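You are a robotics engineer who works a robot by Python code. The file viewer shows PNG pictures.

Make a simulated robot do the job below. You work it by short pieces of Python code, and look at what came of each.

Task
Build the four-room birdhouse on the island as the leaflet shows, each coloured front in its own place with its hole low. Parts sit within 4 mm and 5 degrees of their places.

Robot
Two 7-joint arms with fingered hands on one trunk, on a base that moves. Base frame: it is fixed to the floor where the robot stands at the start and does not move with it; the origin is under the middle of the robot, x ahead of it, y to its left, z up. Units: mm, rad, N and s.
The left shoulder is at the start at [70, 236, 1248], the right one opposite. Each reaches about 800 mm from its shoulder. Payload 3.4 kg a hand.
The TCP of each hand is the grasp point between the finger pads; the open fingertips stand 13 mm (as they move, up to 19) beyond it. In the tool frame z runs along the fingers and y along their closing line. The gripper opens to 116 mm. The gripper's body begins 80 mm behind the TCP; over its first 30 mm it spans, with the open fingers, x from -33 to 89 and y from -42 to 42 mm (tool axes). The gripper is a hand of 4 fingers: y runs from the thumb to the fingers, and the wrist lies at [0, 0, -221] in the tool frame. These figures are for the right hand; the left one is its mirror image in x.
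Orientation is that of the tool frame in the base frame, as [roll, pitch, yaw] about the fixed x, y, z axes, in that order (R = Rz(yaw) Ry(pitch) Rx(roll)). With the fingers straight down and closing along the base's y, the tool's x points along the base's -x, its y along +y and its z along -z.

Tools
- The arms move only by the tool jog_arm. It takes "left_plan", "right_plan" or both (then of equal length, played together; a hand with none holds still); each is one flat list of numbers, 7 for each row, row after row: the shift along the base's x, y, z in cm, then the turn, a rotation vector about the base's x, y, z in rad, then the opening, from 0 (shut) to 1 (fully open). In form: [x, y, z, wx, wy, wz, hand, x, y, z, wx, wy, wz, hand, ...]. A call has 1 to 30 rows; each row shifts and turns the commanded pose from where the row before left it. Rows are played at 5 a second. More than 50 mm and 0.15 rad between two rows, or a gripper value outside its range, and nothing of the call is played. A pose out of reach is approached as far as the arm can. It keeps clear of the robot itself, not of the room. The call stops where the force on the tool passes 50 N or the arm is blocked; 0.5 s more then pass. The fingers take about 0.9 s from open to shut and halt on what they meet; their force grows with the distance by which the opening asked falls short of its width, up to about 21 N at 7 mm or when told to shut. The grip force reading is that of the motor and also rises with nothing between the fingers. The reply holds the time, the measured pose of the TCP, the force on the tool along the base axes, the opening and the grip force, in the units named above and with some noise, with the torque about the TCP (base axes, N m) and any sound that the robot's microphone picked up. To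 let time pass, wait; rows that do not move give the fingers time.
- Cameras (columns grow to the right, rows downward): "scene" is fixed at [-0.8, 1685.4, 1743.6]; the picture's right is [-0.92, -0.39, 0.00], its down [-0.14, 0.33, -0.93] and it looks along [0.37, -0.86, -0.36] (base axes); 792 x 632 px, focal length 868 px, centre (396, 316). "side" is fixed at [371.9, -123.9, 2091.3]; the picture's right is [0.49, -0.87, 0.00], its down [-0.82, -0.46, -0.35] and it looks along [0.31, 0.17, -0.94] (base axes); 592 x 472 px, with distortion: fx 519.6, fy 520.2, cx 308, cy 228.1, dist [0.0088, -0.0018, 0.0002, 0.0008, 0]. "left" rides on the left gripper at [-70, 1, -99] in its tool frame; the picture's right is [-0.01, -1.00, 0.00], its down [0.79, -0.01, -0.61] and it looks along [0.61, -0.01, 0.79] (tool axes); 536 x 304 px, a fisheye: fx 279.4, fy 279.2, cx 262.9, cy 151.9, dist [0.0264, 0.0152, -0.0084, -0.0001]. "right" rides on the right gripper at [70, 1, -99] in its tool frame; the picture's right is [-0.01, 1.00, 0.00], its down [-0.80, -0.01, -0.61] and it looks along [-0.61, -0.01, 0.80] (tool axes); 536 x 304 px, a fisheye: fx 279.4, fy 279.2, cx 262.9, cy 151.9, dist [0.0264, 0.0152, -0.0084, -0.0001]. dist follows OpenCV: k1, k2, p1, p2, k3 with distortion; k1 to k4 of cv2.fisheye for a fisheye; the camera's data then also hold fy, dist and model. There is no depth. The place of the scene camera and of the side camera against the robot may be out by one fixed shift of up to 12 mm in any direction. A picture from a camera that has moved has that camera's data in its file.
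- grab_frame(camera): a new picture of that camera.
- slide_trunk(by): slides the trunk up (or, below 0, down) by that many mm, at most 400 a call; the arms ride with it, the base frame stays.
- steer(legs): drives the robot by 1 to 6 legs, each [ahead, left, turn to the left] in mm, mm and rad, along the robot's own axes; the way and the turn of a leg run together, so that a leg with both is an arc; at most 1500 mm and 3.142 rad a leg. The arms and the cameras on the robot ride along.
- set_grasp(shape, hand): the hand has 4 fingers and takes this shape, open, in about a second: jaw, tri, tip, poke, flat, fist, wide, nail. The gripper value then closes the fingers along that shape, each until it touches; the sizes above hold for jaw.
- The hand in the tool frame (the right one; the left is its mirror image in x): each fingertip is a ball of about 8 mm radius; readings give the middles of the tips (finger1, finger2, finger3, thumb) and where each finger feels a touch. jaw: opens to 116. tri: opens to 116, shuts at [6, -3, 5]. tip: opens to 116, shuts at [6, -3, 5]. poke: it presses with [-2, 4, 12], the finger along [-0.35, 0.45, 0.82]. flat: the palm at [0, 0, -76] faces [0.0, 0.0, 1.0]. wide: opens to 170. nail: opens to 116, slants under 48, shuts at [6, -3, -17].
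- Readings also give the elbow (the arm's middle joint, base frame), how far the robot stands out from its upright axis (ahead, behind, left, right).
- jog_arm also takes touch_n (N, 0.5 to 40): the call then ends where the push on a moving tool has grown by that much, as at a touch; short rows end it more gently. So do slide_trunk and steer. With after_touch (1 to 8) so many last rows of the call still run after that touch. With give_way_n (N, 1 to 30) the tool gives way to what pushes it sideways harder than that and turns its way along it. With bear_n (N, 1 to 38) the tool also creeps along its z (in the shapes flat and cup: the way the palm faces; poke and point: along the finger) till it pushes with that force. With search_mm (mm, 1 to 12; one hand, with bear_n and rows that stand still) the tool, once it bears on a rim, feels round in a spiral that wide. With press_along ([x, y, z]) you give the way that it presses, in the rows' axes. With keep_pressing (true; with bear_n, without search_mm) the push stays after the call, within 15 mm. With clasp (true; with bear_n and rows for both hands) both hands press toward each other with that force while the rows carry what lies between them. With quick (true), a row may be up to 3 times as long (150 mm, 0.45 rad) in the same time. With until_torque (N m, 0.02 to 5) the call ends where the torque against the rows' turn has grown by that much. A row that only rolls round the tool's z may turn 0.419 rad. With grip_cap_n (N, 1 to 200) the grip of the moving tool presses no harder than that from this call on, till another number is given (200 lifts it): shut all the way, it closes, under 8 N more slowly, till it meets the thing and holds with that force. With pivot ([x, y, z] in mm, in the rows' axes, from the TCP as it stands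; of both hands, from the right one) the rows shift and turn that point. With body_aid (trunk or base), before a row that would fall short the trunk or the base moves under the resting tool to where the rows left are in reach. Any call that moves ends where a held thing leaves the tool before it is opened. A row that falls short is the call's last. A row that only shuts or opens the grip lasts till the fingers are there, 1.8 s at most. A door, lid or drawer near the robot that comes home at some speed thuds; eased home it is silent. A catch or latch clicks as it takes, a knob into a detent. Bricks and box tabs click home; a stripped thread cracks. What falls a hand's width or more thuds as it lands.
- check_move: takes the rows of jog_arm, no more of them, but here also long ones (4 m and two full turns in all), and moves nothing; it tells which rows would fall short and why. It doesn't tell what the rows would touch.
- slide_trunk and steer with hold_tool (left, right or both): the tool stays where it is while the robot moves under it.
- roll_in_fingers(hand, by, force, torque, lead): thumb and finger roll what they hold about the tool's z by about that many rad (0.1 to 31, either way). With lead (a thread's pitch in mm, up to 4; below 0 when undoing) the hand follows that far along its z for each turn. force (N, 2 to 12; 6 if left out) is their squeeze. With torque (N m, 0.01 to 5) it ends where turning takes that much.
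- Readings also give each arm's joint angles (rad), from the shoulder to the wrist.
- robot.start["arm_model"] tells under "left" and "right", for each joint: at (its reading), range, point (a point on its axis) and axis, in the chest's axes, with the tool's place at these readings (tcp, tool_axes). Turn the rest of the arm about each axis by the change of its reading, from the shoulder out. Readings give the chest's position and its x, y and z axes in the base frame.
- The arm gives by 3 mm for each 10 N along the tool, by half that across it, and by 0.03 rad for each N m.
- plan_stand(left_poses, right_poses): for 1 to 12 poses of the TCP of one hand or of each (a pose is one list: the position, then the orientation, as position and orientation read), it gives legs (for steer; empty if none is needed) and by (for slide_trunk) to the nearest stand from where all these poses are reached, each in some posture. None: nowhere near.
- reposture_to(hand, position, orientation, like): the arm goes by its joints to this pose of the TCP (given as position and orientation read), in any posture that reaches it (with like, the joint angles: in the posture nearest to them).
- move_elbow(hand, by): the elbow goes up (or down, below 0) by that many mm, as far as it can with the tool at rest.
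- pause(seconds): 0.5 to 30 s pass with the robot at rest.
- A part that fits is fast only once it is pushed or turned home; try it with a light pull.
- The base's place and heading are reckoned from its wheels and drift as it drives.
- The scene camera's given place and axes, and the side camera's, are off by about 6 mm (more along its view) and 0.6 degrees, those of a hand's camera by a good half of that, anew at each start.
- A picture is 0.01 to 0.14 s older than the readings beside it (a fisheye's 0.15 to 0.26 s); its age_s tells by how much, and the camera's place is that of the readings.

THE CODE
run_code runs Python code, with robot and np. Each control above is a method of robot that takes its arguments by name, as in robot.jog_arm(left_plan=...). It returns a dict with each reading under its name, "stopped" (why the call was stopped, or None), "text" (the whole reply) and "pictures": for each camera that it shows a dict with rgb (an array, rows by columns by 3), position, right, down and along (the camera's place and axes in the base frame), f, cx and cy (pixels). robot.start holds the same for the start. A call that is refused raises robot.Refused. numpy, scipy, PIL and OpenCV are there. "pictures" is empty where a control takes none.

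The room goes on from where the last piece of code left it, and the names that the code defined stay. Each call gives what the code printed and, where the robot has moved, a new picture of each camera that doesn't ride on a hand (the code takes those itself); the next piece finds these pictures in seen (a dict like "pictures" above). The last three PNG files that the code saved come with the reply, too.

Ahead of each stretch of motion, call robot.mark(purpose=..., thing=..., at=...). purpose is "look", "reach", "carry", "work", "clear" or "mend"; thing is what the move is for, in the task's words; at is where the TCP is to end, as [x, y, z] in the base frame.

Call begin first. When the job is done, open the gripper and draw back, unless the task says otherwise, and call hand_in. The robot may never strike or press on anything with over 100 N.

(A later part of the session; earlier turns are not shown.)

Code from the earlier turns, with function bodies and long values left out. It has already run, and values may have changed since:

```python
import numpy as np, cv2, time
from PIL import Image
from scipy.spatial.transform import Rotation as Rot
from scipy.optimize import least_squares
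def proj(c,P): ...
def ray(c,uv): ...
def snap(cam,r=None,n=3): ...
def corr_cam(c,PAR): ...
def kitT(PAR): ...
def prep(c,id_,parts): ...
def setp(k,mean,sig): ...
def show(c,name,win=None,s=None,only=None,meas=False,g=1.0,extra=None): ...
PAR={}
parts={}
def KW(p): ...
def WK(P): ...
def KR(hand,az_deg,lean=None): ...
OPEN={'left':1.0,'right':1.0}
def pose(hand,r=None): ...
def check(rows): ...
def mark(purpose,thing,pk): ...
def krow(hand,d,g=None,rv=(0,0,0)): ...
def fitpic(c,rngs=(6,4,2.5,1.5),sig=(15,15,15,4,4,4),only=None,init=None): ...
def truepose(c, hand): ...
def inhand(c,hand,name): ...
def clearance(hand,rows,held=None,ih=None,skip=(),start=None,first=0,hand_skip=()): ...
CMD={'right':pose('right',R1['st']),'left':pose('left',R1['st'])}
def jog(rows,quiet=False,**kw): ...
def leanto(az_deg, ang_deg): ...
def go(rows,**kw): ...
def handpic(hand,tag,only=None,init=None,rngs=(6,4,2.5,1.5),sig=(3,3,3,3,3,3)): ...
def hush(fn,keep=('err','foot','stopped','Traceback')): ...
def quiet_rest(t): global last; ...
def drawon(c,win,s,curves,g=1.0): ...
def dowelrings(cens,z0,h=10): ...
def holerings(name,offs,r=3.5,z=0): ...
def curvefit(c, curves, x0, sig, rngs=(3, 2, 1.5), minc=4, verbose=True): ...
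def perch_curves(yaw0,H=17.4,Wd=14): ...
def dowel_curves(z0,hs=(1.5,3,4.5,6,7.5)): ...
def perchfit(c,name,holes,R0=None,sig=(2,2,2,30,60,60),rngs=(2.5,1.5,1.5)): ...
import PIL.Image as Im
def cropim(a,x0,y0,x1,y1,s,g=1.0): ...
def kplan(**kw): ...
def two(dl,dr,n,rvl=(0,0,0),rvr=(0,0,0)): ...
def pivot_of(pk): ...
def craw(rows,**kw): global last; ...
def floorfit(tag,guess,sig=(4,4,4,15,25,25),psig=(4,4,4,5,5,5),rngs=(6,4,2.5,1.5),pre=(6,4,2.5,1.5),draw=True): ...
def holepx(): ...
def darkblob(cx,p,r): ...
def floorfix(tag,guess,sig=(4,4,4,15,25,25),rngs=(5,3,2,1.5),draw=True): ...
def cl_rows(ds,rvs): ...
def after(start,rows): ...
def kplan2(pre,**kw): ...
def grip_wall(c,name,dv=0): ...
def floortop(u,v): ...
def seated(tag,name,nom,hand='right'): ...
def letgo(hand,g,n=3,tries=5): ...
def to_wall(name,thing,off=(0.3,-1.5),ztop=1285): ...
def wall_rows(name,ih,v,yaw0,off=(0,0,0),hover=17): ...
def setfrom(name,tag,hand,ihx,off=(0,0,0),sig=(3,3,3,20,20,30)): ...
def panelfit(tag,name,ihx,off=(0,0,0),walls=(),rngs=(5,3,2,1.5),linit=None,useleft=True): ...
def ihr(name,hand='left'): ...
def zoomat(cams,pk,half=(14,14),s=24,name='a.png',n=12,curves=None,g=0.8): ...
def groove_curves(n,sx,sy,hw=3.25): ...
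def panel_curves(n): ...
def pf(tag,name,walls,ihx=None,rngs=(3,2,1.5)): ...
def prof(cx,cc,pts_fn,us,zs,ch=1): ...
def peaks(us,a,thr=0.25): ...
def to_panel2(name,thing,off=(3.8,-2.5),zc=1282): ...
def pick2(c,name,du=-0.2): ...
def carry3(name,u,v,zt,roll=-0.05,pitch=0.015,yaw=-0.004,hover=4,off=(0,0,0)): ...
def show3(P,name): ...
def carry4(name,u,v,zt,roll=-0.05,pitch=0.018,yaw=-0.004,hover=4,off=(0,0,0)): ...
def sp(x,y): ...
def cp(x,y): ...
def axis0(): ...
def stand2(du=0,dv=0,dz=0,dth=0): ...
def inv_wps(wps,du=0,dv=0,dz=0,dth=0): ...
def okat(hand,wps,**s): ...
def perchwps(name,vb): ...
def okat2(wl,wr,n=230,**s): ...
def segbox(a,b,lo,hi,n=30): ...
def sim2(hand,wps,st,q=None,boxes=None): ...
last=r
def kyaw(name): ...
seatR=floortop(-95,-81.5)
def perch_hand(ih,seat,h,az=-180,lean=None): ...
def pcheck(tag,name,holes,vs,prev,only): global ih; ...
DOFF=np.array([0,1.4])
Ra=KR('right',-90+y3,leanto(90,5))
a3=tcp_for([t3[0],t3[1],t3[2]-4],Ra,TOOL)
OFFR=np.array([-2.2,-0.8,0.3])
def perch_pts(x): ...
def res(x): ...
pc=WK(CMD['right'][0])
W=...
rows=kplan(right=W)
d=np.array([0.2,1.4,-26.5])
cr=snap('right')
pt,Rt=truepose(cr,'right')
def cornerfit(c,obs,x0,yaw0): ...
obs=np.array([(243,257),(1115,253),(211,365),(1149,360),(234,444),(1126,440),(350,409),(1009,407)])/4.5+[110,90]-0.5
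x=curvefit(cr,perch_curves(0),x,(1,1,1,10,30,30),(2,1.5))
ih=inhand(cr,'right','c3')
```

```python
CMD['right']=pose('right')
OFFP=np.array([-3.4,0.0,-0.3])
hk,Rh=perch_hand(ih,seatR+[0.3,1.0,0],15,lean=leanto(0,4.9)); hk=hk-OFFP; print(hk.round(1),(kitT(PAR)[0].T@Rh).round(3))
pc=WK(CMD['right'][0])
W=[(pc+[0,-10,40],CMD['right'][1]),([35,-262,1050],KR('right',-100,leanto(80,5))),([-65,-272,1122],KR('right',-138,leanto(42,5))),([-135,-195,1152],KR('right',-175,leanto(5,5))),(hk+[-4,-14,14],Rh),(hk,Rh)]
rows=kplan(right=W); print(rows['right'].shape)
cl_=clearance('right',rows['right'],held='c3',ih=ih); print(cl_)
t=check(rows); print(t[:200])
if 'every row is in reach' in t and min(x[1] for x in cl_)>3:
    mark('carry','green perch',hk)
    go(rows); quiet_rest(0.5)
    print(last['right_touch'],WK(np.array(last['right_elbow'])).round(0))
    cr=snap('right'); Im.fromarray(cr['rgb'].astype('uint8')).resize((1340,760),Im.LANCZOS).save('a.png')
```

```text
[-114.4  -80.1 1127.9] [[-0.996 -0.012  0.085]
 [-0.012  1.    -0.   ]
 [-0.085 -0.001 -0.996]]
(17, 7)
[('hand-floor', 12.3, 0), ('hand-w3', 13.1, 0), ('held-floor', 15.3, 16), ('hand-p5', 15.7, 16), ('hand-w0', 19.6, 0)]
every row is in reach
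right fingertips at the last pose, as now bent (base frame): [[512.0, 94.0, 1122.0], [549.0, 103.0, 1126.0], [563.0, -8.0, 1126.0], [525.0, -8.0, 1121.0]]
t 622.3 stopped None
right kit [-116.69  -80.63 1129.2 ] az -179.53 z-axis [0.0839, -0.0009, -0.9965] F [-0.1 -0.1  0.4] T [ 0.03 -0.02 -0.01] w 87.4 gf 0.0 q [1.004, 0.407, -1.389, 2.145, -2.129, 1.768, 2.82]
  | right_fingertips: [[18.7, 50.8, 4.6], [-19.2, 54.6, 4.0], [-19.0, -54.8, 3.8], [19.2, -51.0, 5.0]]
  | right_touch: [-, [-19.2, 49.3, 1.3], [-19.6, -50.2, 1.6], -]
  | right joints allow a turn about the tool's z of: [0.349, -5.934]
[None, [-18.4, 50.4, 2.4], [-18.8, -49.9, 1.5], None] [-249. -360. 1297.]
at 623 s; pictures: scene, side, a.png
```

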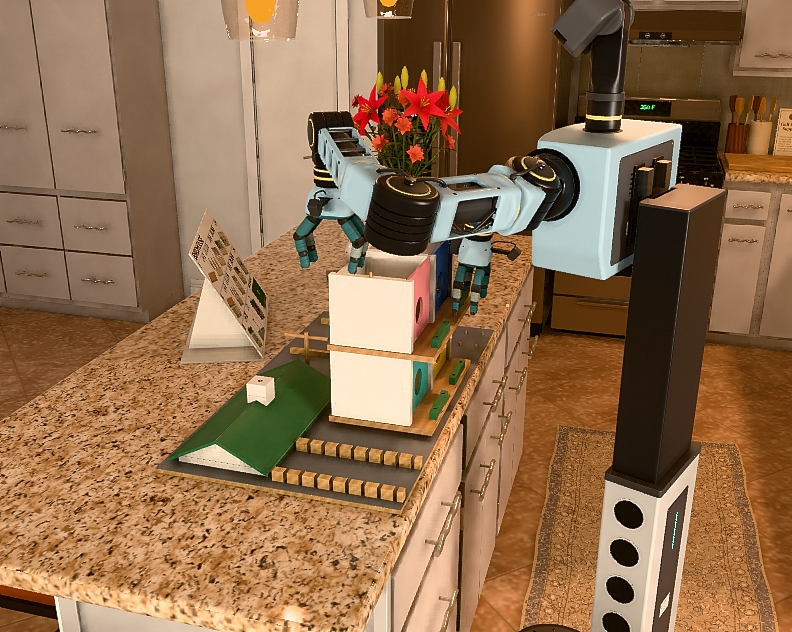

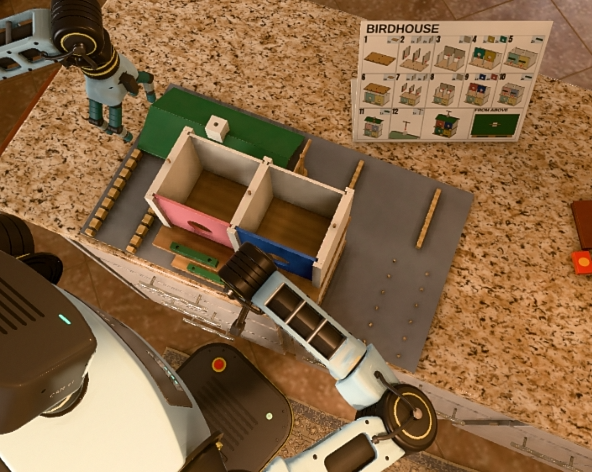

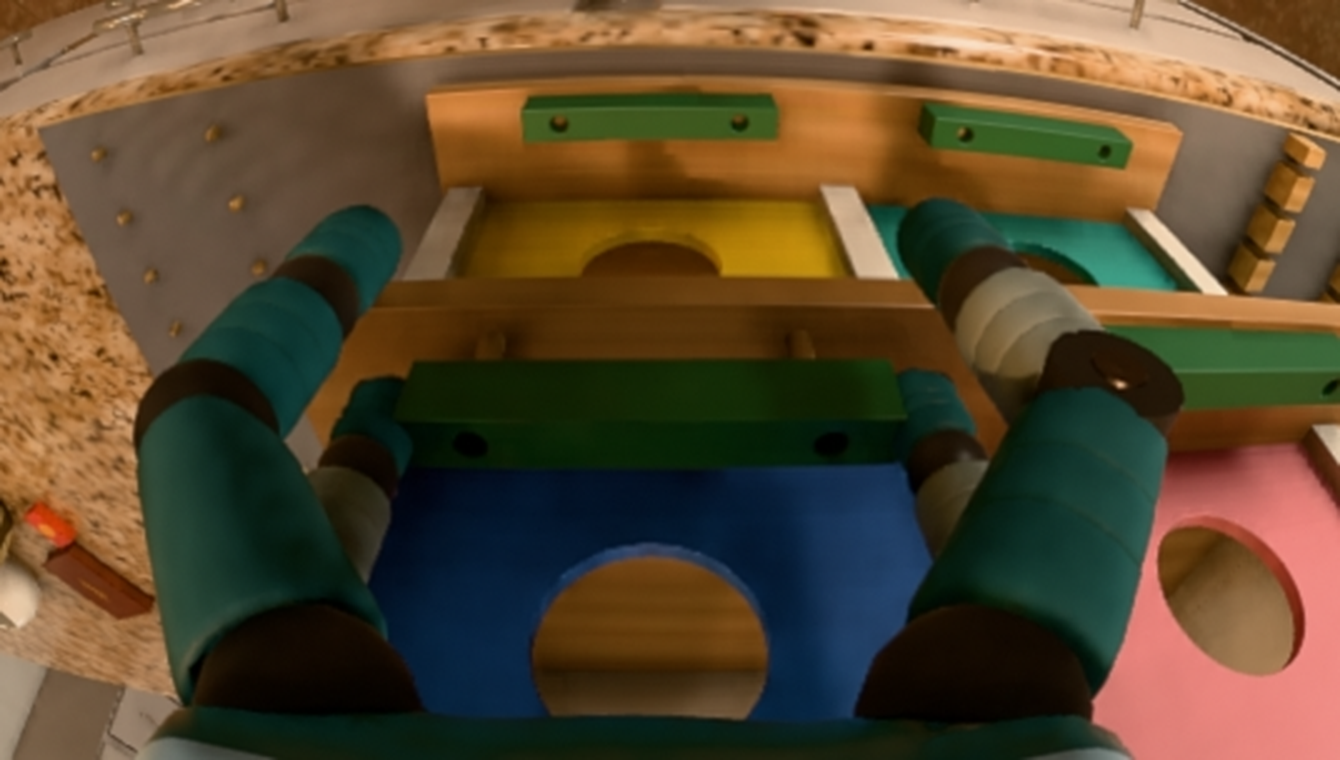

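```python
parts['c3']=dict(parts['c3'],yaw0=-np.pi/2)
ONLY=['floor','base','w3','w4','w5','c1','c2','p7','p5','w1','w2','w0','c4']
prep(cr,'ri161',parts)
fitpic(cr,rngs=(6,4,2.5,1.5),sig=(4,4,3,4,4,6),only=ONLY,init=PAR['pic_ri156'])
pt,Rt=truepose(cr,'right'); print(WK(pt).round(2), (WK(pt)-WK(pose('right')[0])).round(2))
ih,hb=perchfit(cr,'c3',[(187.5,177.1),(331.9,176.7)])
dn=[floortop(-95,-46.5),floortop(-95,-116.5)]; print(np.round(dn,2))
dw=np.array([curvefit(cr,dowel_curves(d[2],hs=(1,2,3,4)),d[:2]+DOFF,(1.5,1.5),rngs=(2.5,1.5),minc=3,verbose=True) for d in dn])
print('dowels',dw.round(2).tolist(),'err',(dw-hb[:,:2]).round(2).tolist(),'nominal err',(np.array(dn)-hb).round(2).tolist())
show(cr,'a.png',g=0.8)
Image.fromarray(drawon(cr,(150,110,390,200),6,dowelrings(dw,dn[0][2],12)+holerings('c3',[(35,0),(-35,0)])+holerings('c3',[(35,0),(-35,0)],z=-17.4),0.6)).save('b.png')
cc=corr_cam(cr,PAR)
def onu(cc,px,u):
    o,d=cc['position'],ray(cc,px); o=WK(np.array(o)); d=kitT(PAR)[0].T@np.array(d).ravel(); return o+d*(u-o[0])/d[0]
print('blue hole lower rim',onu(cc,(260,217),-52).round(1),'left/right',onu(cc,(212.3,262),-52).round(1),onu(cc,(307,262),-52).round(1))
print('pink hole rim',onu(cc,(480,205.5),-52).round(1),onu(cc,(503,269.5),-52).round(1))
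```

```text
res [('ri161', 576, 0.41)]
ri161 [-2.38 -0.04  2.12 -0.44 -3.47  0.08] [0.63 1.03 0.45 0.34 0.16 0.2 ]
[-119.05  -80.76 1127.09] [-2.29 -0.44 -2.21]
holes [[187.6, 177.6], [332.2, 177.2]] start [ -97.5  -80.3 1132.5   -0.9   -0.8   -2.5]
fit [ -97.02  -80.21 1132.21   -4.01   -5.73   11.74] sd [ 0.16  0.16  0.15 11.21 10.66  5.57] n 67 rms px 0.38
holes below [[-97.09, -45.31, 1114.61], [-97.37, -115.31, 1115.02]]
in hand [[0.014, -0.995, -0.099], [-1.0, -0.015, 0.006], [-0.008, 0.099, -0.995]] [-22.39   0.32  -3.18]
[[ -96.12  -46.47 1099.61]
 [ -96.13 -116.47 1099.86]]
fit [-96.51 -45.55] sd [0.19 0.1 ] n 8 rms px 0.32
fit [ -96.91 -116.48] sd [0.14 0.08] n 12 rms px 0.17
dowels [[-96.51, -45.55], [-96.91, -116.48]] err [[0.58, -0.24], [0.45, -1.17]] nominal err [[0.96, -1.16, -15.0], [1.23, -1.16, -15.16]]
blue hole lower rim [ -52.   -80.6 1123.9] left/right [ -52.  -107.  1155.1] [ -52.   -54.4 1155.1]
pink hole rim [ -52.    84.5 1125. ] [ -52.    76.8 1178.2]
at 623 s; pictures: a.png, b.png
```

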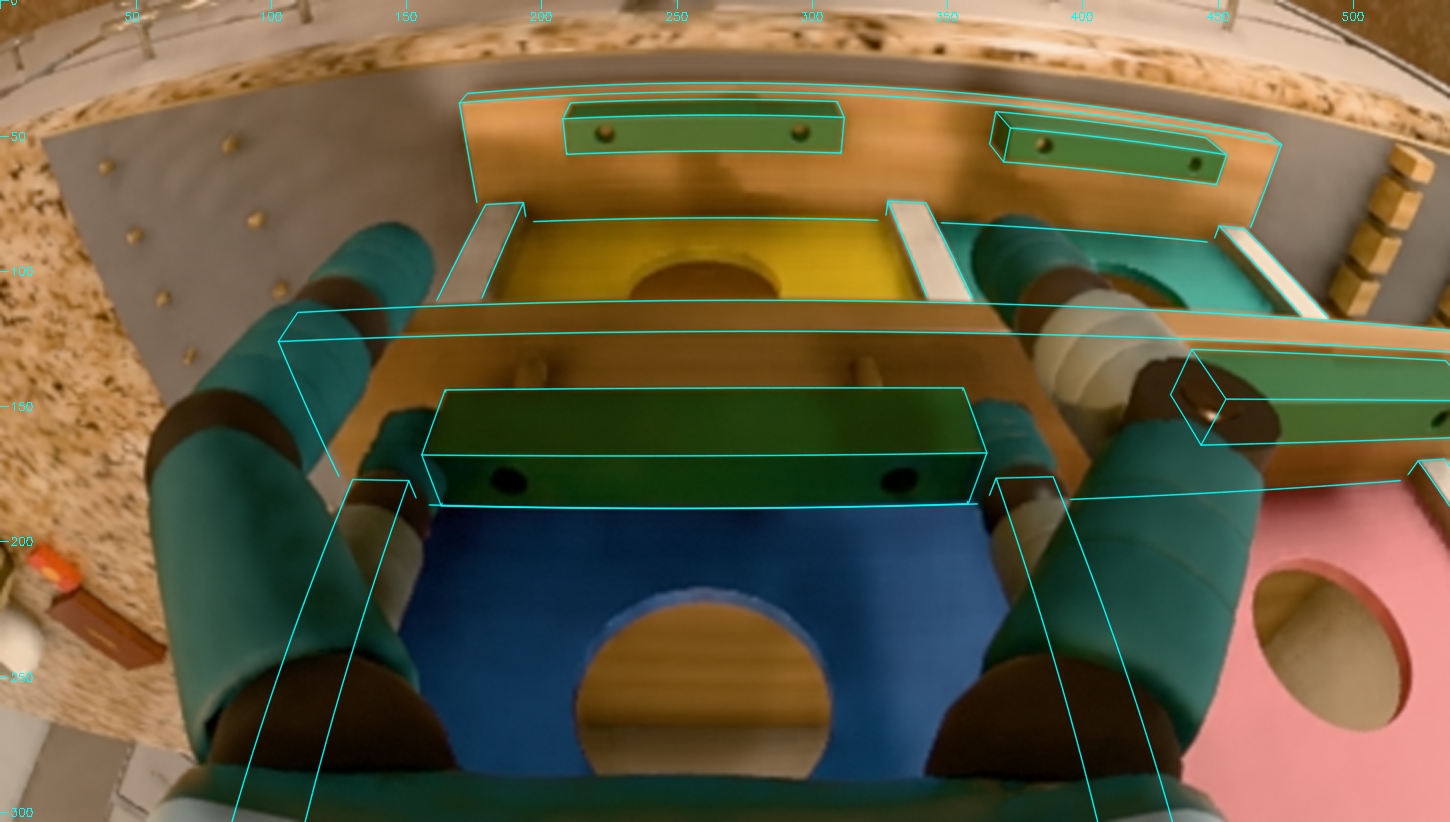

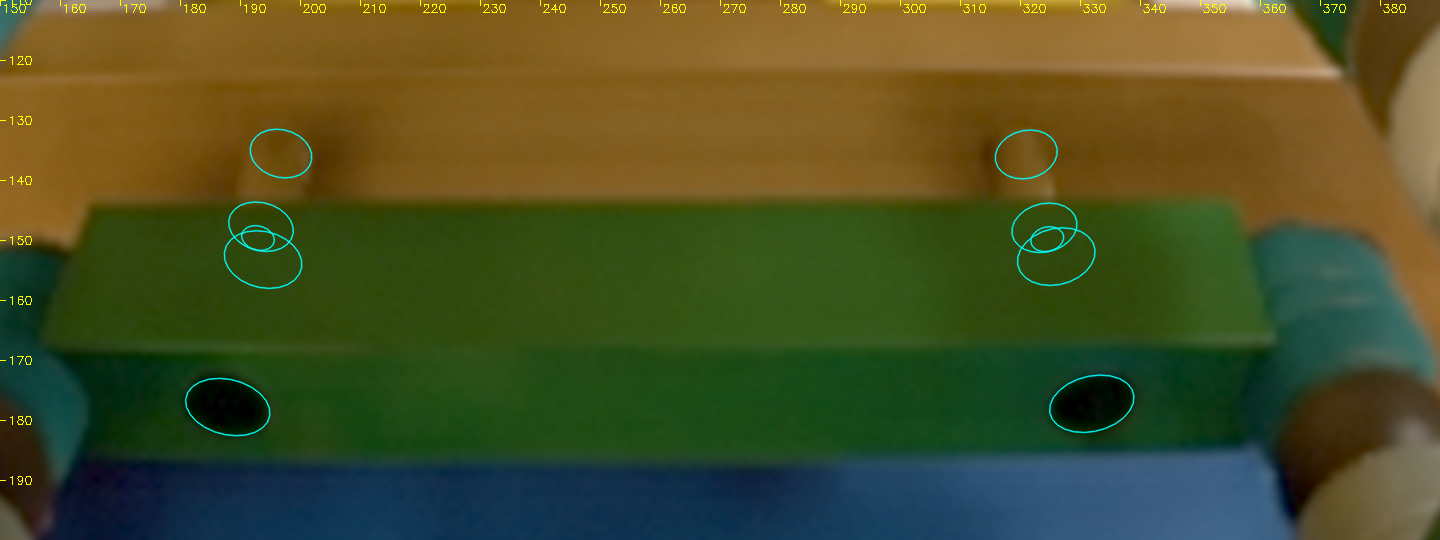

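```python
p0=WK(pose('right')[0])
rows=np.array([krow('right',[0,-0.8,-1.5])]+[krow('right',[0,0,-1.9])]*5)
r=jog({'right':rows},touch_n=2.5); quiet_rest(0.5)
print((WK(pose('right')[0])-p0).round(2),last['right_mean force'],last['right_touch'])
cr=snap('right'); prep(cr,'ri162',parts)
hush(lambda: fitpic(cr,rngs=(3,2,1.5),sig=(4,4,3,4,4,6),only=ONLY,init=PAR['pic_ri161']),keep=('res',))
ih,hb=perchfit(cr,'c3',[(187.6,177.6),(332.2,177.2)]); print((np.array(dn)-hb).round(2))
show(cr,'a.png',(110,90,420,220),4.5,g=0.6)
```

```text
t 624.4 stopped stopped in row 5 (right hand): the force on the tool changed by as much as was asked; the commanded pose now lies on the row's line, as far along as the tool got
right kit [-114.56  -80.48 1123.5 ] az -179.31 z-axis [0.0849, 0.0004, -0.9964] F [ 0.4  0.5 -0.1] T [-0.02 -0.03 -0.03] w 88.0 gf 0.0 q [0.997, 0.412, -1.398, 2.14, -2.143, 1.754, 2.813]
  | right_fingertips: [[18.7, 50.8, 4.6], [-19.8, 53.9, 4.3], [-19.0, -54.8, 3.8], [19.2, -51.0, 5.0]]
  | right_touch: [-, [-19.5, 50.0, 2.5], [-19.4, -51.2, 1.0], -]
  | right joints allow a turn about the tool's z of: [0.349, -5.934]
  | stopped in row 5 (right hand): the force on the tool changed by as much as was asked; the commanded pose now lies on the row's line, as far along as the tool got
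[ 2.19 -0.26 -5.9 ] [1.61, 0.43, 0.02] [None, [-19.0, 49.5, 2.3], [-19.3, -50.9, 0.4], None]
res [('ri162', 542, 0.38)]
holes [[187.1, 177.3], [331.6, 176.9]] start [ -96.6  -81.1 1126.6   -5.5   -6.3   13.3]
fit [ -95.79  -80.97 1126.02  -12.7   -12.31  -14.16] sd [ 0.2   0.17  0.18 11.8  11.47  6.62] n 64 rms px 0.48
holes below [[-95.1, -46.19, 1108.2], [-95.99, -116.18, 1109.05]]
in hand [[0.021, -0.997, -0.072], [-1.0, -0.022, 0.013], [-0.014, 0.071, -0.997]] [-21.45  -0.26  -1.92]
[[-1.03 -0.28 -8.59]
 [-0.14 -0.29 -9.2 ]]
at 625 s; pictures: scene, side, a.png
```

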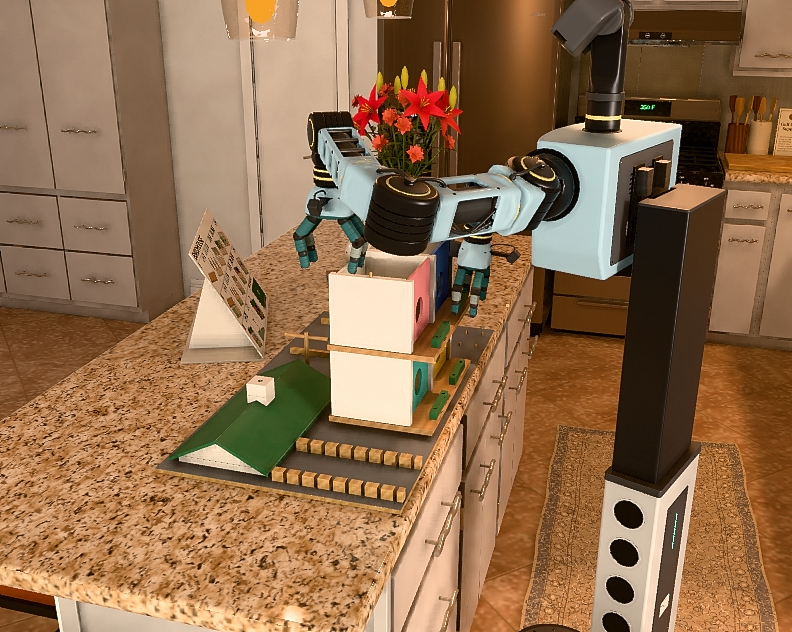

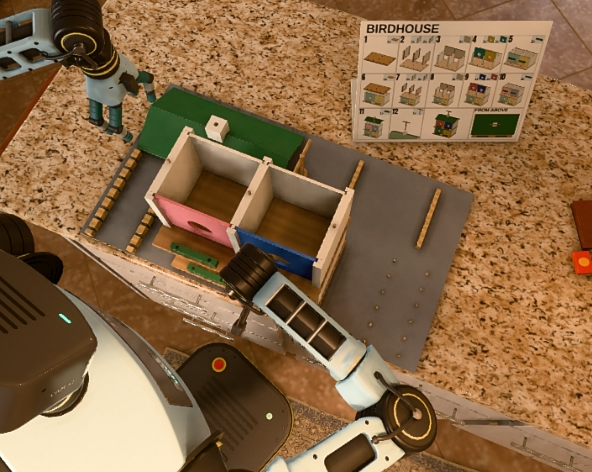

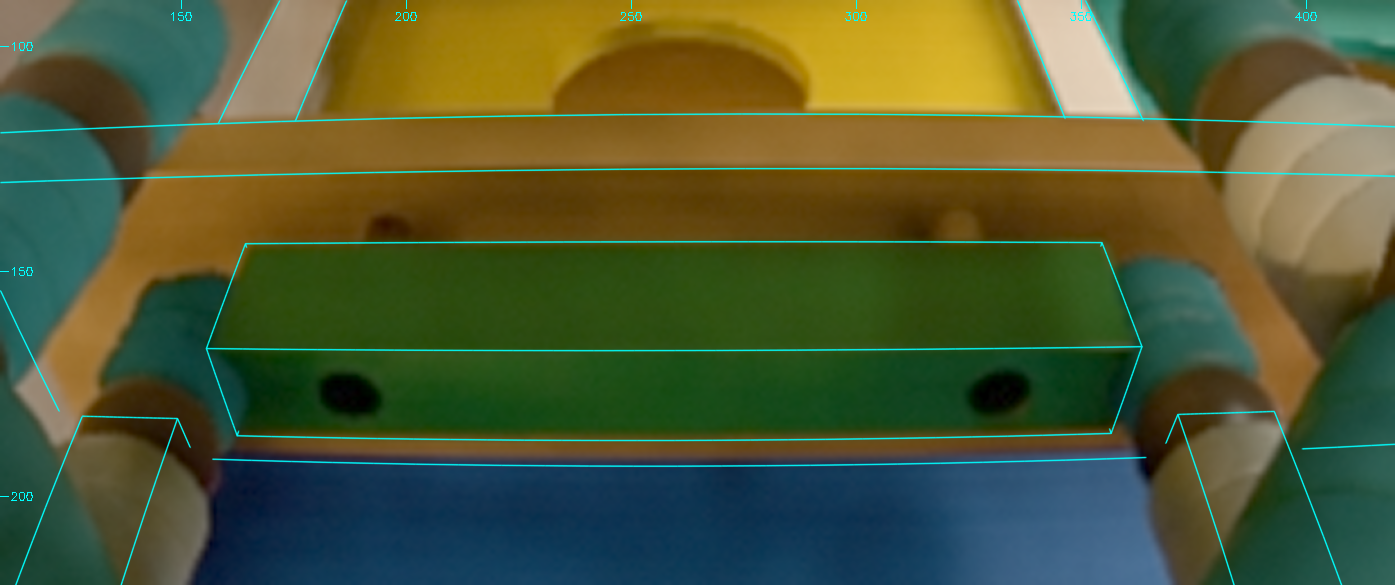

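```python
print(WK(CMD['right'][0]).round(2),WK(pose('right')[0]).round(2))
p0=WK(pose('right')[0])
rows=np.array([krow('right',[0.9,0.1,-0.8])]+[krow('right',[0,0,-1.5])]*3)
r=jog({'right':rows},touch_n=4); quiet_rest(0.5)
print((WK(pose('right')[0])-p0).round(2),last['right_mean force'],last['right_touch'])
cr=snap('right'); prep(cr,'ri163',parts)
hush(lambda: fitpic(cr,rngs=(3,2,1.5),sig=(4,4,3,4,4,6),only=ONLY,init=PAR['pic_ri162']),keep=('res',))
ih,hb=perchfit(cr,'c3',[(187.1,177.3),(331.6,176.9)]); print((np.array(dn)-hb).round(2))
show(cr,'a.png',(110,90,420,220),4.5,g=0.6)
```

```text
[-114.38  -80.94 1123.5 ] [-114.57  -80.58 1123.4 ]
t 626.1 stopped None
right kit [-113.89  -81.66 1117.6 ] az -179.31 z-axis [0.0849, 0.0004, -0.9964] F [ 0.2  0.4 -0.2] T [-0.01  0.01 -0.03] w 88.0 gf 0.1 q [0.99, 0.41, -1.407, 2.128, -2.154, 1.744, 2.806]
  | right_fingertips: [[18.7, 50.8, 4.6], [-18.8, 54.2, 4.5], [-19.0, -54.8, 3.8], [19.2, -51.0, 5.0]]
  | right_touch: [-, [-19.2, 50.1, 1.8], [-18.9, -49.3, 1.0], -]
  | right joints allow a turn about the tool's z of: [0.349, -5.934]
[ 0.58 -1.07 -5.9 ] [0.18, -0.32, -0.49] [None, [-19.7, 50.2, 2.2], [-19.4, -49.8, 1.6], None]
res [('ri163', 573, 0.42)]
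holes [[186.9, 177.3], [331.4, 176.8]] start [ -96.4  -80.1 1122.3  -12.7  -16.8  -15.5]
fit [ -95.71  -80.16 1121.79   -7.25  -11.26   21.36] sd [ 0.19  0.16  0.18 12.03 11.26  6.02] n 68 rms px 0.45
holes below [[-95.84, -45.36, 1103.99], [-96.33, -115.35, 1104.79]]
in hand [[0.014, -0.994, -0.108], [-1.0, -0.015, 0.008], [-0.009, 0.108, -0.994]] [-22.22   1.68  -2.11]
[[-0.29 -1.12 -4.38]
 [ 0.2  -1.12 -4.94]]
at 627 s; pictures: scene, side, a.png
```

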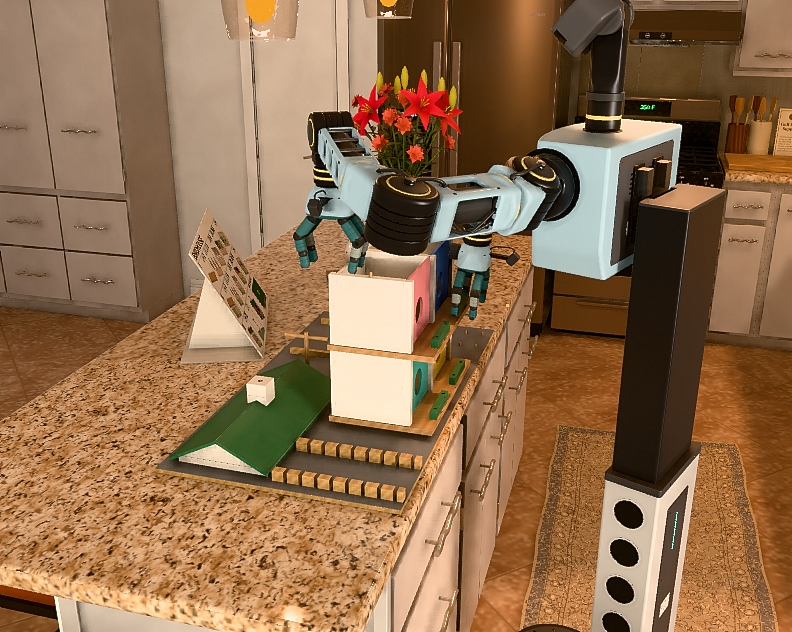

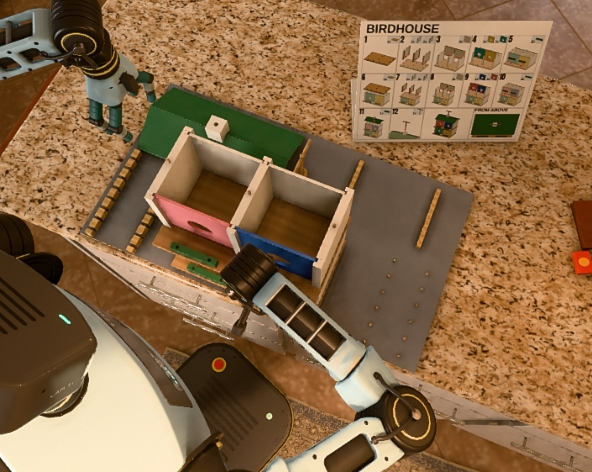

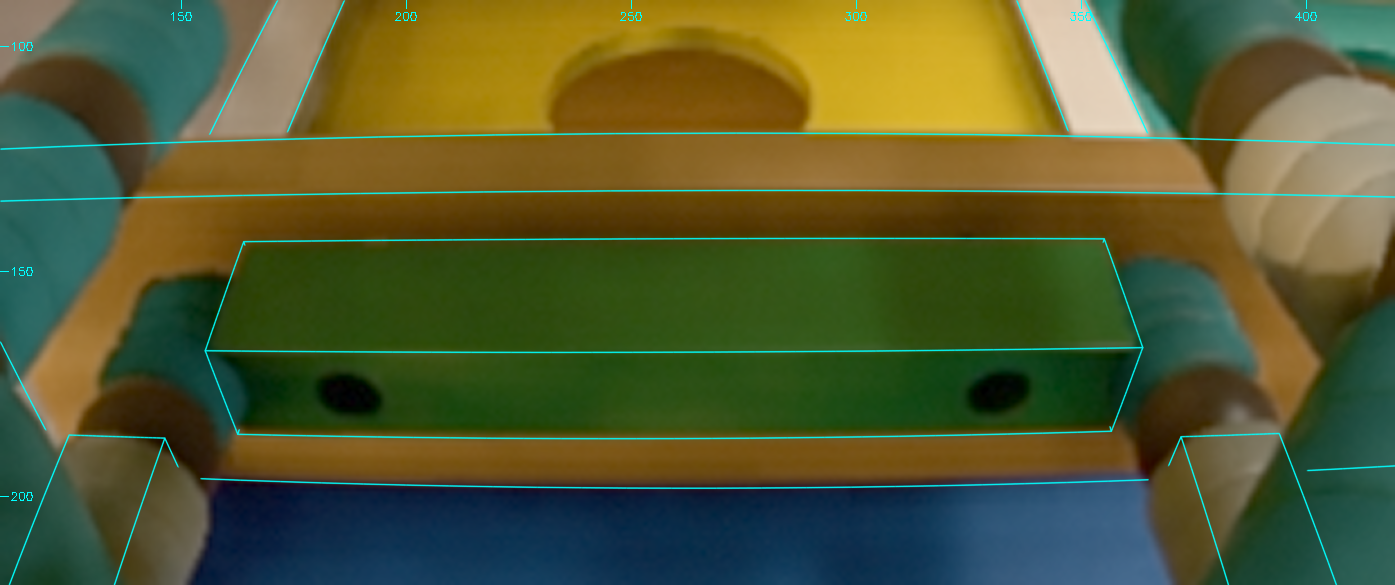

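```python
mark('clear','green perch',WK(pose('right')[0])+[-10,0,45])
rows=np.array([krow('right',[0,0,0],g=w/116) for w in (94,102,110,113,113)])
r=jog({'right':rows})
for i in range(5):
    quiet_rest(0.6)
    ft=np.array(last['right_fingertips']); print(last.get('right_touch'),ft.tolist(),last['right_mean force'])
    if min(abs(ft[:,1]))>60: break
cr=snap('right'); prep(cr,'ri164',parts)
hush(lambda: fitpic(cr,rngs=(3,2,1.5),sig=(4,4,3,4,4,6),only=ONLY,init=PAR['pic_ri163']),keep=('res',))
x=curvefit(cr,perch_curves(-np.pi/2),np.array([-96,-80.3,1117.2,-5,-8,0]),(1.5,1.5,1.5,10,20,50),(3,2,1.5))
setp('c3_ri164',x,(1,1,1,5,5,5)); parts['c3']=dict(parts['c3'],pose='c3_ri164'); cr['parts']['c3']=parts['c3']
show(cr,'a.png',(110,90,420,220),4.5,g=0.6)
```

```text
t 628.9 stopped None
right kit [-113.99  -81.65 1117.4 ] az -179.31 z-axis [0.0849, 0.0004, -0.9964] F [ 0.1 -0.2 -0. ] T [-0.03  0.03  0.01] w 113.1 gf 0.0 q [0.99, 0.412, -1.407, 2.128, -2.155, 1.742, 2.806]
  | right_fingertips: [[18.7, 64.6, 4.2], [-19.3, 56.0, 8.0], [-18.9, -56.9, 7.6], [19.2, -65.9, 5.1]]
  | right_touch: [-, [-17.7, 49.9, -0.1], [-18.8, -50.0, 0.3], -]
  | right joints allow a turn about the tool's z of: [0.349, -5.934]
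[None, [-18.7, 49.9, -1.2], [-19.1, -49.8, -1.3], None] [[18.7, 64.6, 4.2], [-18.7, 57.0, 7.2], [-18.7, -56.3, 7.4], [19.2, -65.9, 5.1]] [0.31, -0.27, -0.19]
None [[18.7, 64.6, 4.2], [-19.5, 63.3, 4.7], [-19.4, -62.4, 5.1], [19.2, -65.9, 5.1]] [-0.22, -0.3, -0.13]
res [('ri164', 618, 0.36)]
fit [ -95.39  -80.13 1117.39   -7.22  -25.71   19.43] sd [0.19 0.13 0.18 8.37 8.23 6.96] n 66 rms px 0.48
at 630 s; pictures: scene, side, a.png
```

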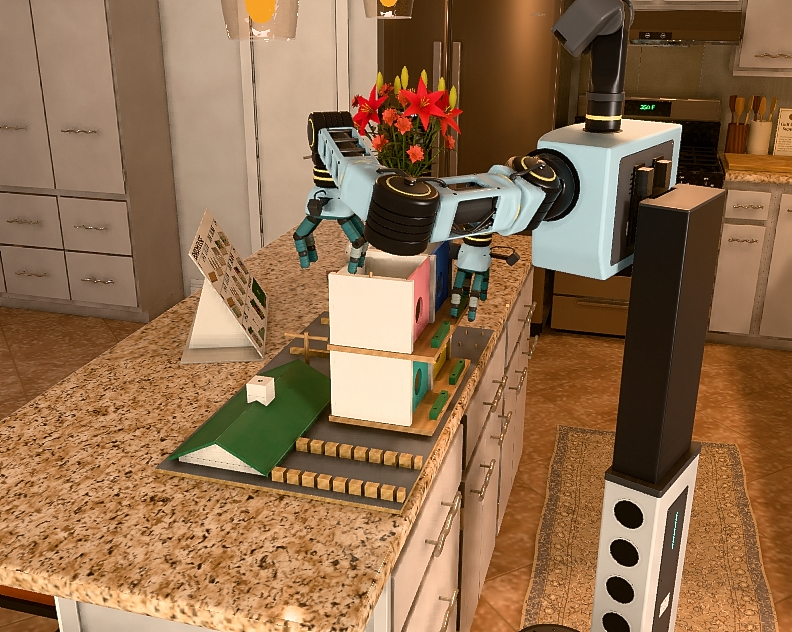

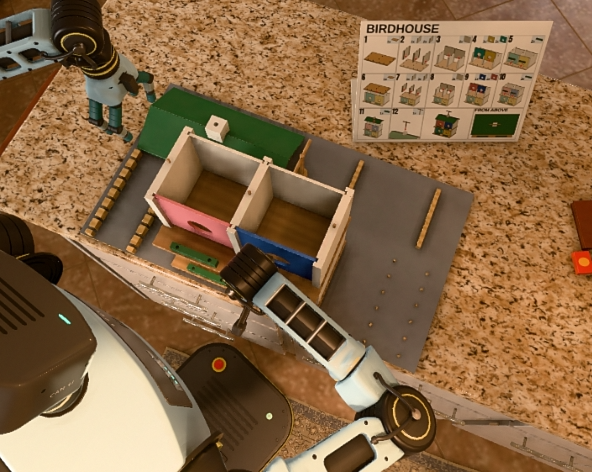

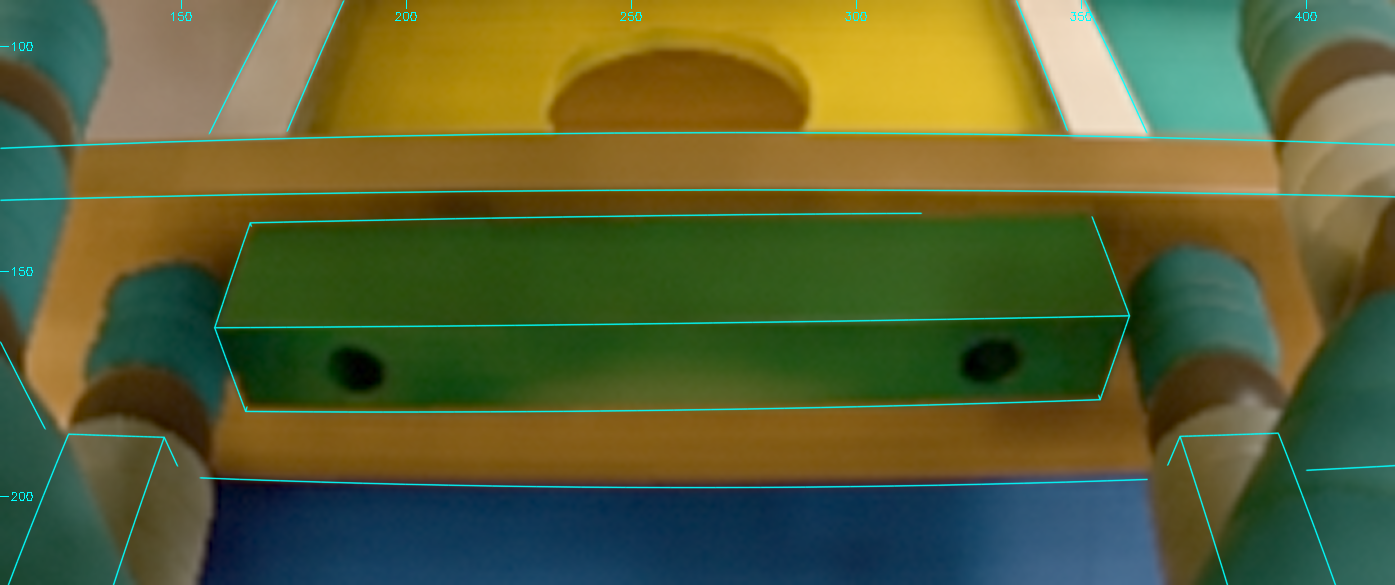

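```python
mark('work','green perch',WK(pose('right')[0])+[2,0,13])
rows=np.array([krow('right',[0,0,10]),krow('right',[0,0,9]),krow('right',[0.8,0,0],g=90/116),krow('right',[0.7,0,0],g=68/116),krow('right',[0,0,0],g=68/116)])
r=jog({'right':rows})
p0=WK(pose('right')[0])
r=jog({'right':np.array([krow('right',[0,0,-2.0])]*7)},touch_n=7); quiet_rest(0.5)
print((WK(pose('right')[0])-p0).round(2),last['right_mean force'],last.get('right_touch'),last['right_fingertips'])
cr=snap('right'); prep(cr,'ri165',parts)
hush(lambda: fitpic(cr,rngs=(4,3,2,1.5),sig=(4,4,3,4,4,6),only=ONLY,init=PAR['pic_ri164']),keep=('res',))
x=curvefit(cr,perch_curves(-np.pi/2),np.array([-95.8,-80.3,1117.1,0,-3,0]),(1.5,1.5,1.5,10,20,50),(2,1.5))
setp('c3_ri165',x,(1,1,1,5,5,5)); parts['c3']=dict(parts['c3'],pose='c3_ri165'); cr['parts']['c3']=parts['c3']
show(cr,'a.png',(110,90,420,220),4.5,g=0.6)
```

```text
t 633.1 stopped None
right kit [-112.37  -79.02 1137.7 ] az -179.31 z-axis [0.0849, 0.0004, -0.9964] F [-0.5  0.3 -0.1] T [ 0.    0.01 -0.02] w 67.6 gf 0.1 q [1.016, 0.398, -1.368, 2.142, -2.11, 1.784, 2.817]
  | right_fingertips: [[19.5, 42.3, 5.6], [-18.8, 41.9, 4.5], [-19.1, -40.9, 4.9], [18.4, -42.0, 5.5]]
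  | right joints allow a turn about the tool's z of: [0.349, -5.934]
t 635.0 stopped stopped in row 7 (right hand): the force on the tool changed by as much as was asked; the commanded pose now lies on the row's line, as far along as the tool got
right kit [-111.29  -80.96 1130.4 ] az -179.31 z-axis [0.0869, 0.0005, -0.9962] F [ 0.1 -0.4  2.9] T [-0.02 -0.03  0.02] w 67.6 gf 0.0 q [1.005, 0.405, -1.381, 2.138, -2.128, 1.77, 2.81]
  | right_fingertips: [[19.5, 42.3, 5.6], [-18.8, 41.9, 4.5], [-19.1, -40.9, 4.9], [18.4, -42.0, 5.5]]
  | right_touch: [-, [-14.3, 46.3, 11.8], [-13.9, -46.3, 12.8], -]
  | right joints allow a turn about the tool's z of: [0.349, -5.934]
  | stopped in row 7 (right hand): the force on the tool changed by as much as was asked; the commanded pose now lies on the row's line, as far along as the tool got
[ 0.81 -1.71 -7.3 ] [0.63, -0.01, 1.83] [None, [-14.1, 46.1, 12.8], [-13.8, -45.8, 12.7], None] [[19.5, 42.3, 5.6], [-18.8, 41.9, 4.5], [-19.2, -41.8, 4.4], [18.4, -42.0, 5.5]]
res [('ri165', 573, 0.48)]
fit [ -94.16  -81.02 1114.96   -0.86   -4.77   14.57] sd [0.3  0.15 0.35 7.67 9.05 6.47] n 63 rms px 0.50
at 635 s; pictures: scene, side, a.png
```

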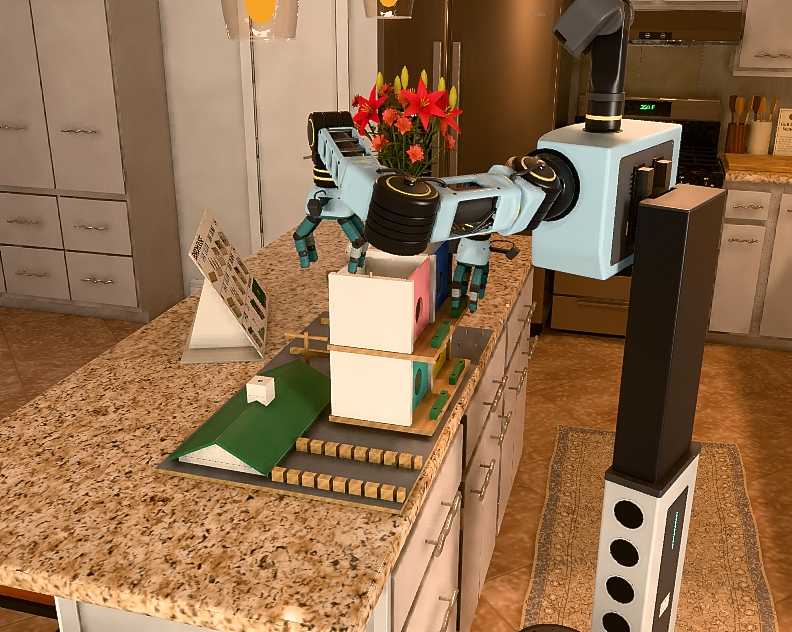

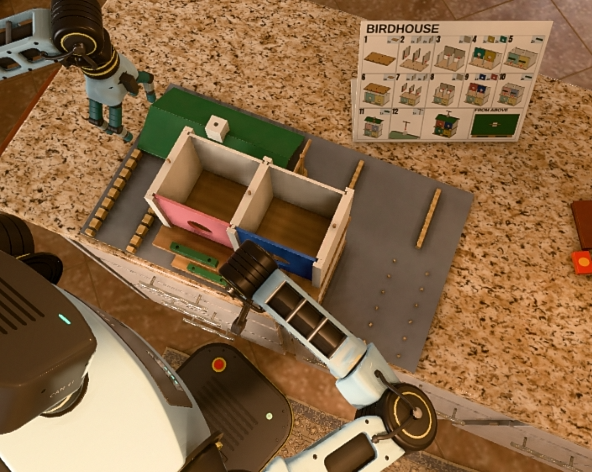

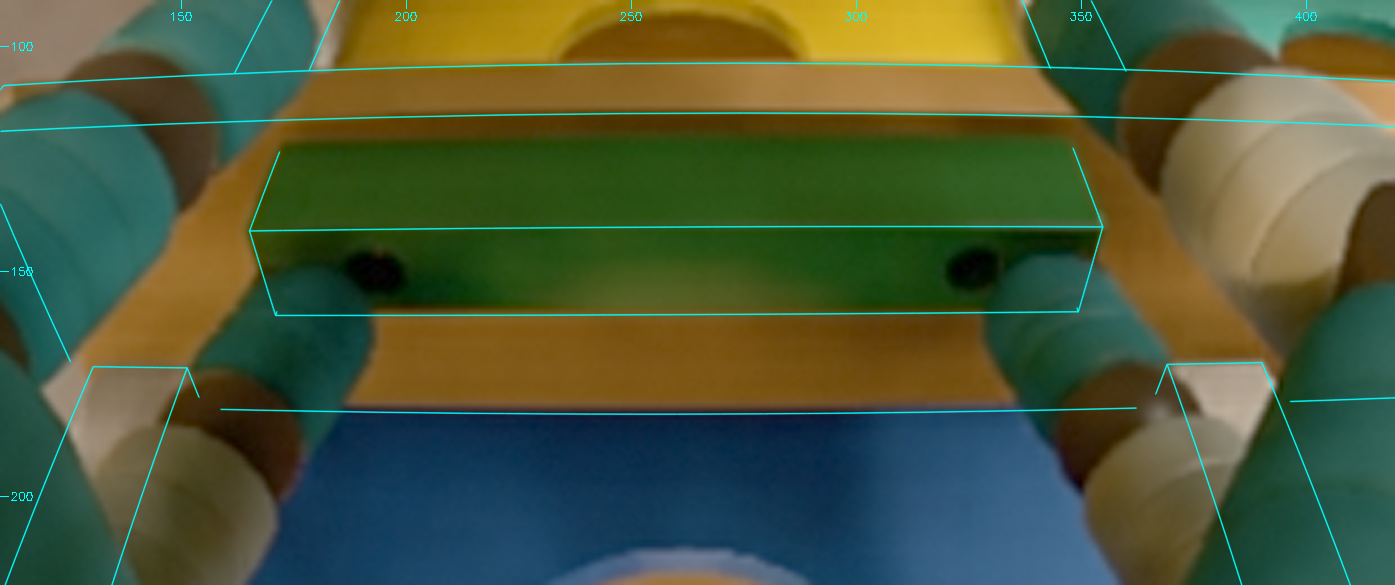

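```python
setp('c3_seat',np.array([-96.0,-80.8,1117.1,0,0,0]),(0.5,0.5,0.5,5,5,5)); parts['c3']=dict(parts['c3'],pose='c3_seat')
Rk_=kitT(PAR)[0]
def slerpR(A,B,f): return Rot.from_rotvec(Rot.from_matrix(B@A.T).as_rotvec()*f).as_matrix()@A
a=np.radians(52.7); z_=np.array([np.cos(a),np.sin(a),0]); x_=np.array([np.sin(a),-np.cos(a),0]); R0=np.c_[x_,np.cross(z_,x_),z_]
Rob1=Rk_@Rot.from_euler('x',8,degrees=True).as_matrix()@R0
Rob2=KR('right',-90,leanto(90,58))
R00=CMD['right'][1]; pc=WK(CMD['right'][0])
for Rob in (Rob1,Rob2):
    tcp=WK(KW([19,-368,1215])-Rob@np.array([70,1,-99])); print('tcp',tcp.round(0),'angle',np.degrees(Rot.from_matrix(Rob@R00.T).magnitude()).round(0))
    W=[(pc+[-4,-4,16],R00,80/116),([-140,-200,1168],slerpR(R00,Rob,0.15),1.0),([-90,-300,1200],slerpR(R00,Rob,0.6)),(tcp,Rob)]
    rows=kplan(right=W); print(rows['right'].shape,clearance('right',rows['right']))
    print(check(rows)[:120].split('\n')[0])
    sim2('right',[w[:2] for w in W],last)
print('left')
RL=KR('left',90)
sim2('left',[([150,245,1230],RL),([230,211,1090],RL),([230,211,1007],RL),([230,211,1350],RL),([19,0,1350],RL),([19,0,1307],RL)],last)
print(okat('left',[([150,245,1230],RL),([230,211,1090],RL),([230,211,1007],RL),([230,211,1350],RL),([19,0,1350],RL),([19,0,1307],RL)]))
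```

```text
tcp [  23. -248. 1233.] angle 148.0
(21, 7) [('hand-c3', 7.0, 0), ('hand-p5', 17.6, 0), ('hand-floor', 24.3, 0)]
right hand would fall short: row 4, 5, 6, 7, 8, 9, 10, 11, 12, 13, 14, 16, 20 (row 4: joint 4 at its end (1 is at the sh
   [-116.0, -85.0, 1146.0] q [1.02, 0.42, -1.35, 2.17, -2.09, 1.8, 2.82] err 0.0 el [-245.0, -362.0, 1302.0] wr [-135.0, -85.0, 1367.0] d 320 clr 138
   [-140, -200, 1168] q [1.13, 0.97, -1.4, 2.51, -2.18, 1.55, 2.44] err 12.6 el [-348.0, -455.0, 1361.0] wr [-197.0, -191.0, 1375.0] d 237 clr 185
   [-90, -300, 1200] q [1.8, 1.81, -2.39, 2.43, -2.73, 0.09, 1.36] err 147.5 el [-559.0, -440.0, 1402.0] wr [-286.0, -363.0, 1290.0] d 257 clr 299
   [23.0, -248.0, 1233.0] q [1.57, 0.95, -2.3, 1.59, -2.34, -1.02, 0.62] err 1.8 el [-334.0, -460.0, 1413.0] wr [-111.0, -423.0, 1208.0] d 446 clr 256
tcp [  20. -247. 1222.] angle 101.0
(16, 7) [('hand-c3', 7.0, 0), ('hand-p5', 17.6, 0), ('hand-floor', 24.2, 0)]
every row is in reach
   [-116.0, -85.0, 1146.0] q [1.02, 0.42, -1.35, 2.17, -2.09, 1.8, 2.82] err 0.0 el [-245.0, -362.0, 1302.0] wr [-135.0, -85.0, 1367.0] d 320 clr 138
   [-140, -200, 1168] q [0.96, 1.05, -1.16, 2.44, -1.92, 1.49, 2.29] err 0.0 el [-378.0, -459.0, 1351.0] wr [-179.0, -230.0, 1384.0] d 253 clr 187
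   [-90, -300, 1200] q [0.87, 1.32, -0.98, 1.96, -1.17, 1.18, 0.79] err 0.0 el [-443.0, -472.0, 1386.0] wr [-141.0, -428.0, 1373.0] d 369 clr 296
   [20.0, -247.0, 1222.0] q [1.05, 0.66, -0.97, 1.18, -1.03, 1.59, 0.07] err 0.0 el [-284.0, -414.0, 1332.0] wr [20.0, -435.0, 1339.0] d 512 clr 272
left
   [150, 245, 1230] q [1.92, 1.3, -1.92, 1.77, -1.48, 1.55, 0.81] err 0.0 el [-79.0, 446.0, 1457.0] wr [150.0, 245.0, 1451.0] d 411 clr 219
   [230, 211, 1090] q [1.57, 0.9, -1.98, 1.22, -1.42, 1.19, 0.65] err 0.0 el [-13.0, 360.0, 1421.0] wr [230.0, 211.0, 1311.0] d 506 clr 135
   [230, 211, 1007] q [1.38, 0.78, -1.99, 1.02, -1.39, 1.03, 0.58] err 0.0 el [-6.0, 331.0, 1380.0] wr [230.0, 211.0, 1228.0] d 532 clr 99
   [230, 211, 1350] q [2.03, 0.9, -1.85, 1.19, -1.34, 1.75, 0.63] err 0.0 el [-27.0, 363.0, 1510.0] wr [230.0, 211.0, 1571.0] d 511 clr 264
   [19, 0, 1350] q [2.1, 0.65, -1.74, 1.85, -1.12, 1.61, 1.53] err 0.0 el [-18.0, 302.0, 1547.0] wr [19.0, 0.0, 1571.0] d 394 clr 265
   [19, 0, 1307] q [2.04, 0.66, -1.79, 1.91, -1.2, 1.53, 1.56] err 0.0 el [-12.0, 303.0, 1532.0] wr [19.0, 0.0, 1528.0] d 381 clr 260
every row is in reach | left fingertips at the last pose, as now bent (base frame): [[618.0, 152.0, 1300.0], [622.0, 115.0, 1300.0], [707.0, 124.0, 1302.0], [703.0, 161.0, 1303.0]]
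at 635 s; pictures: scene, side
```

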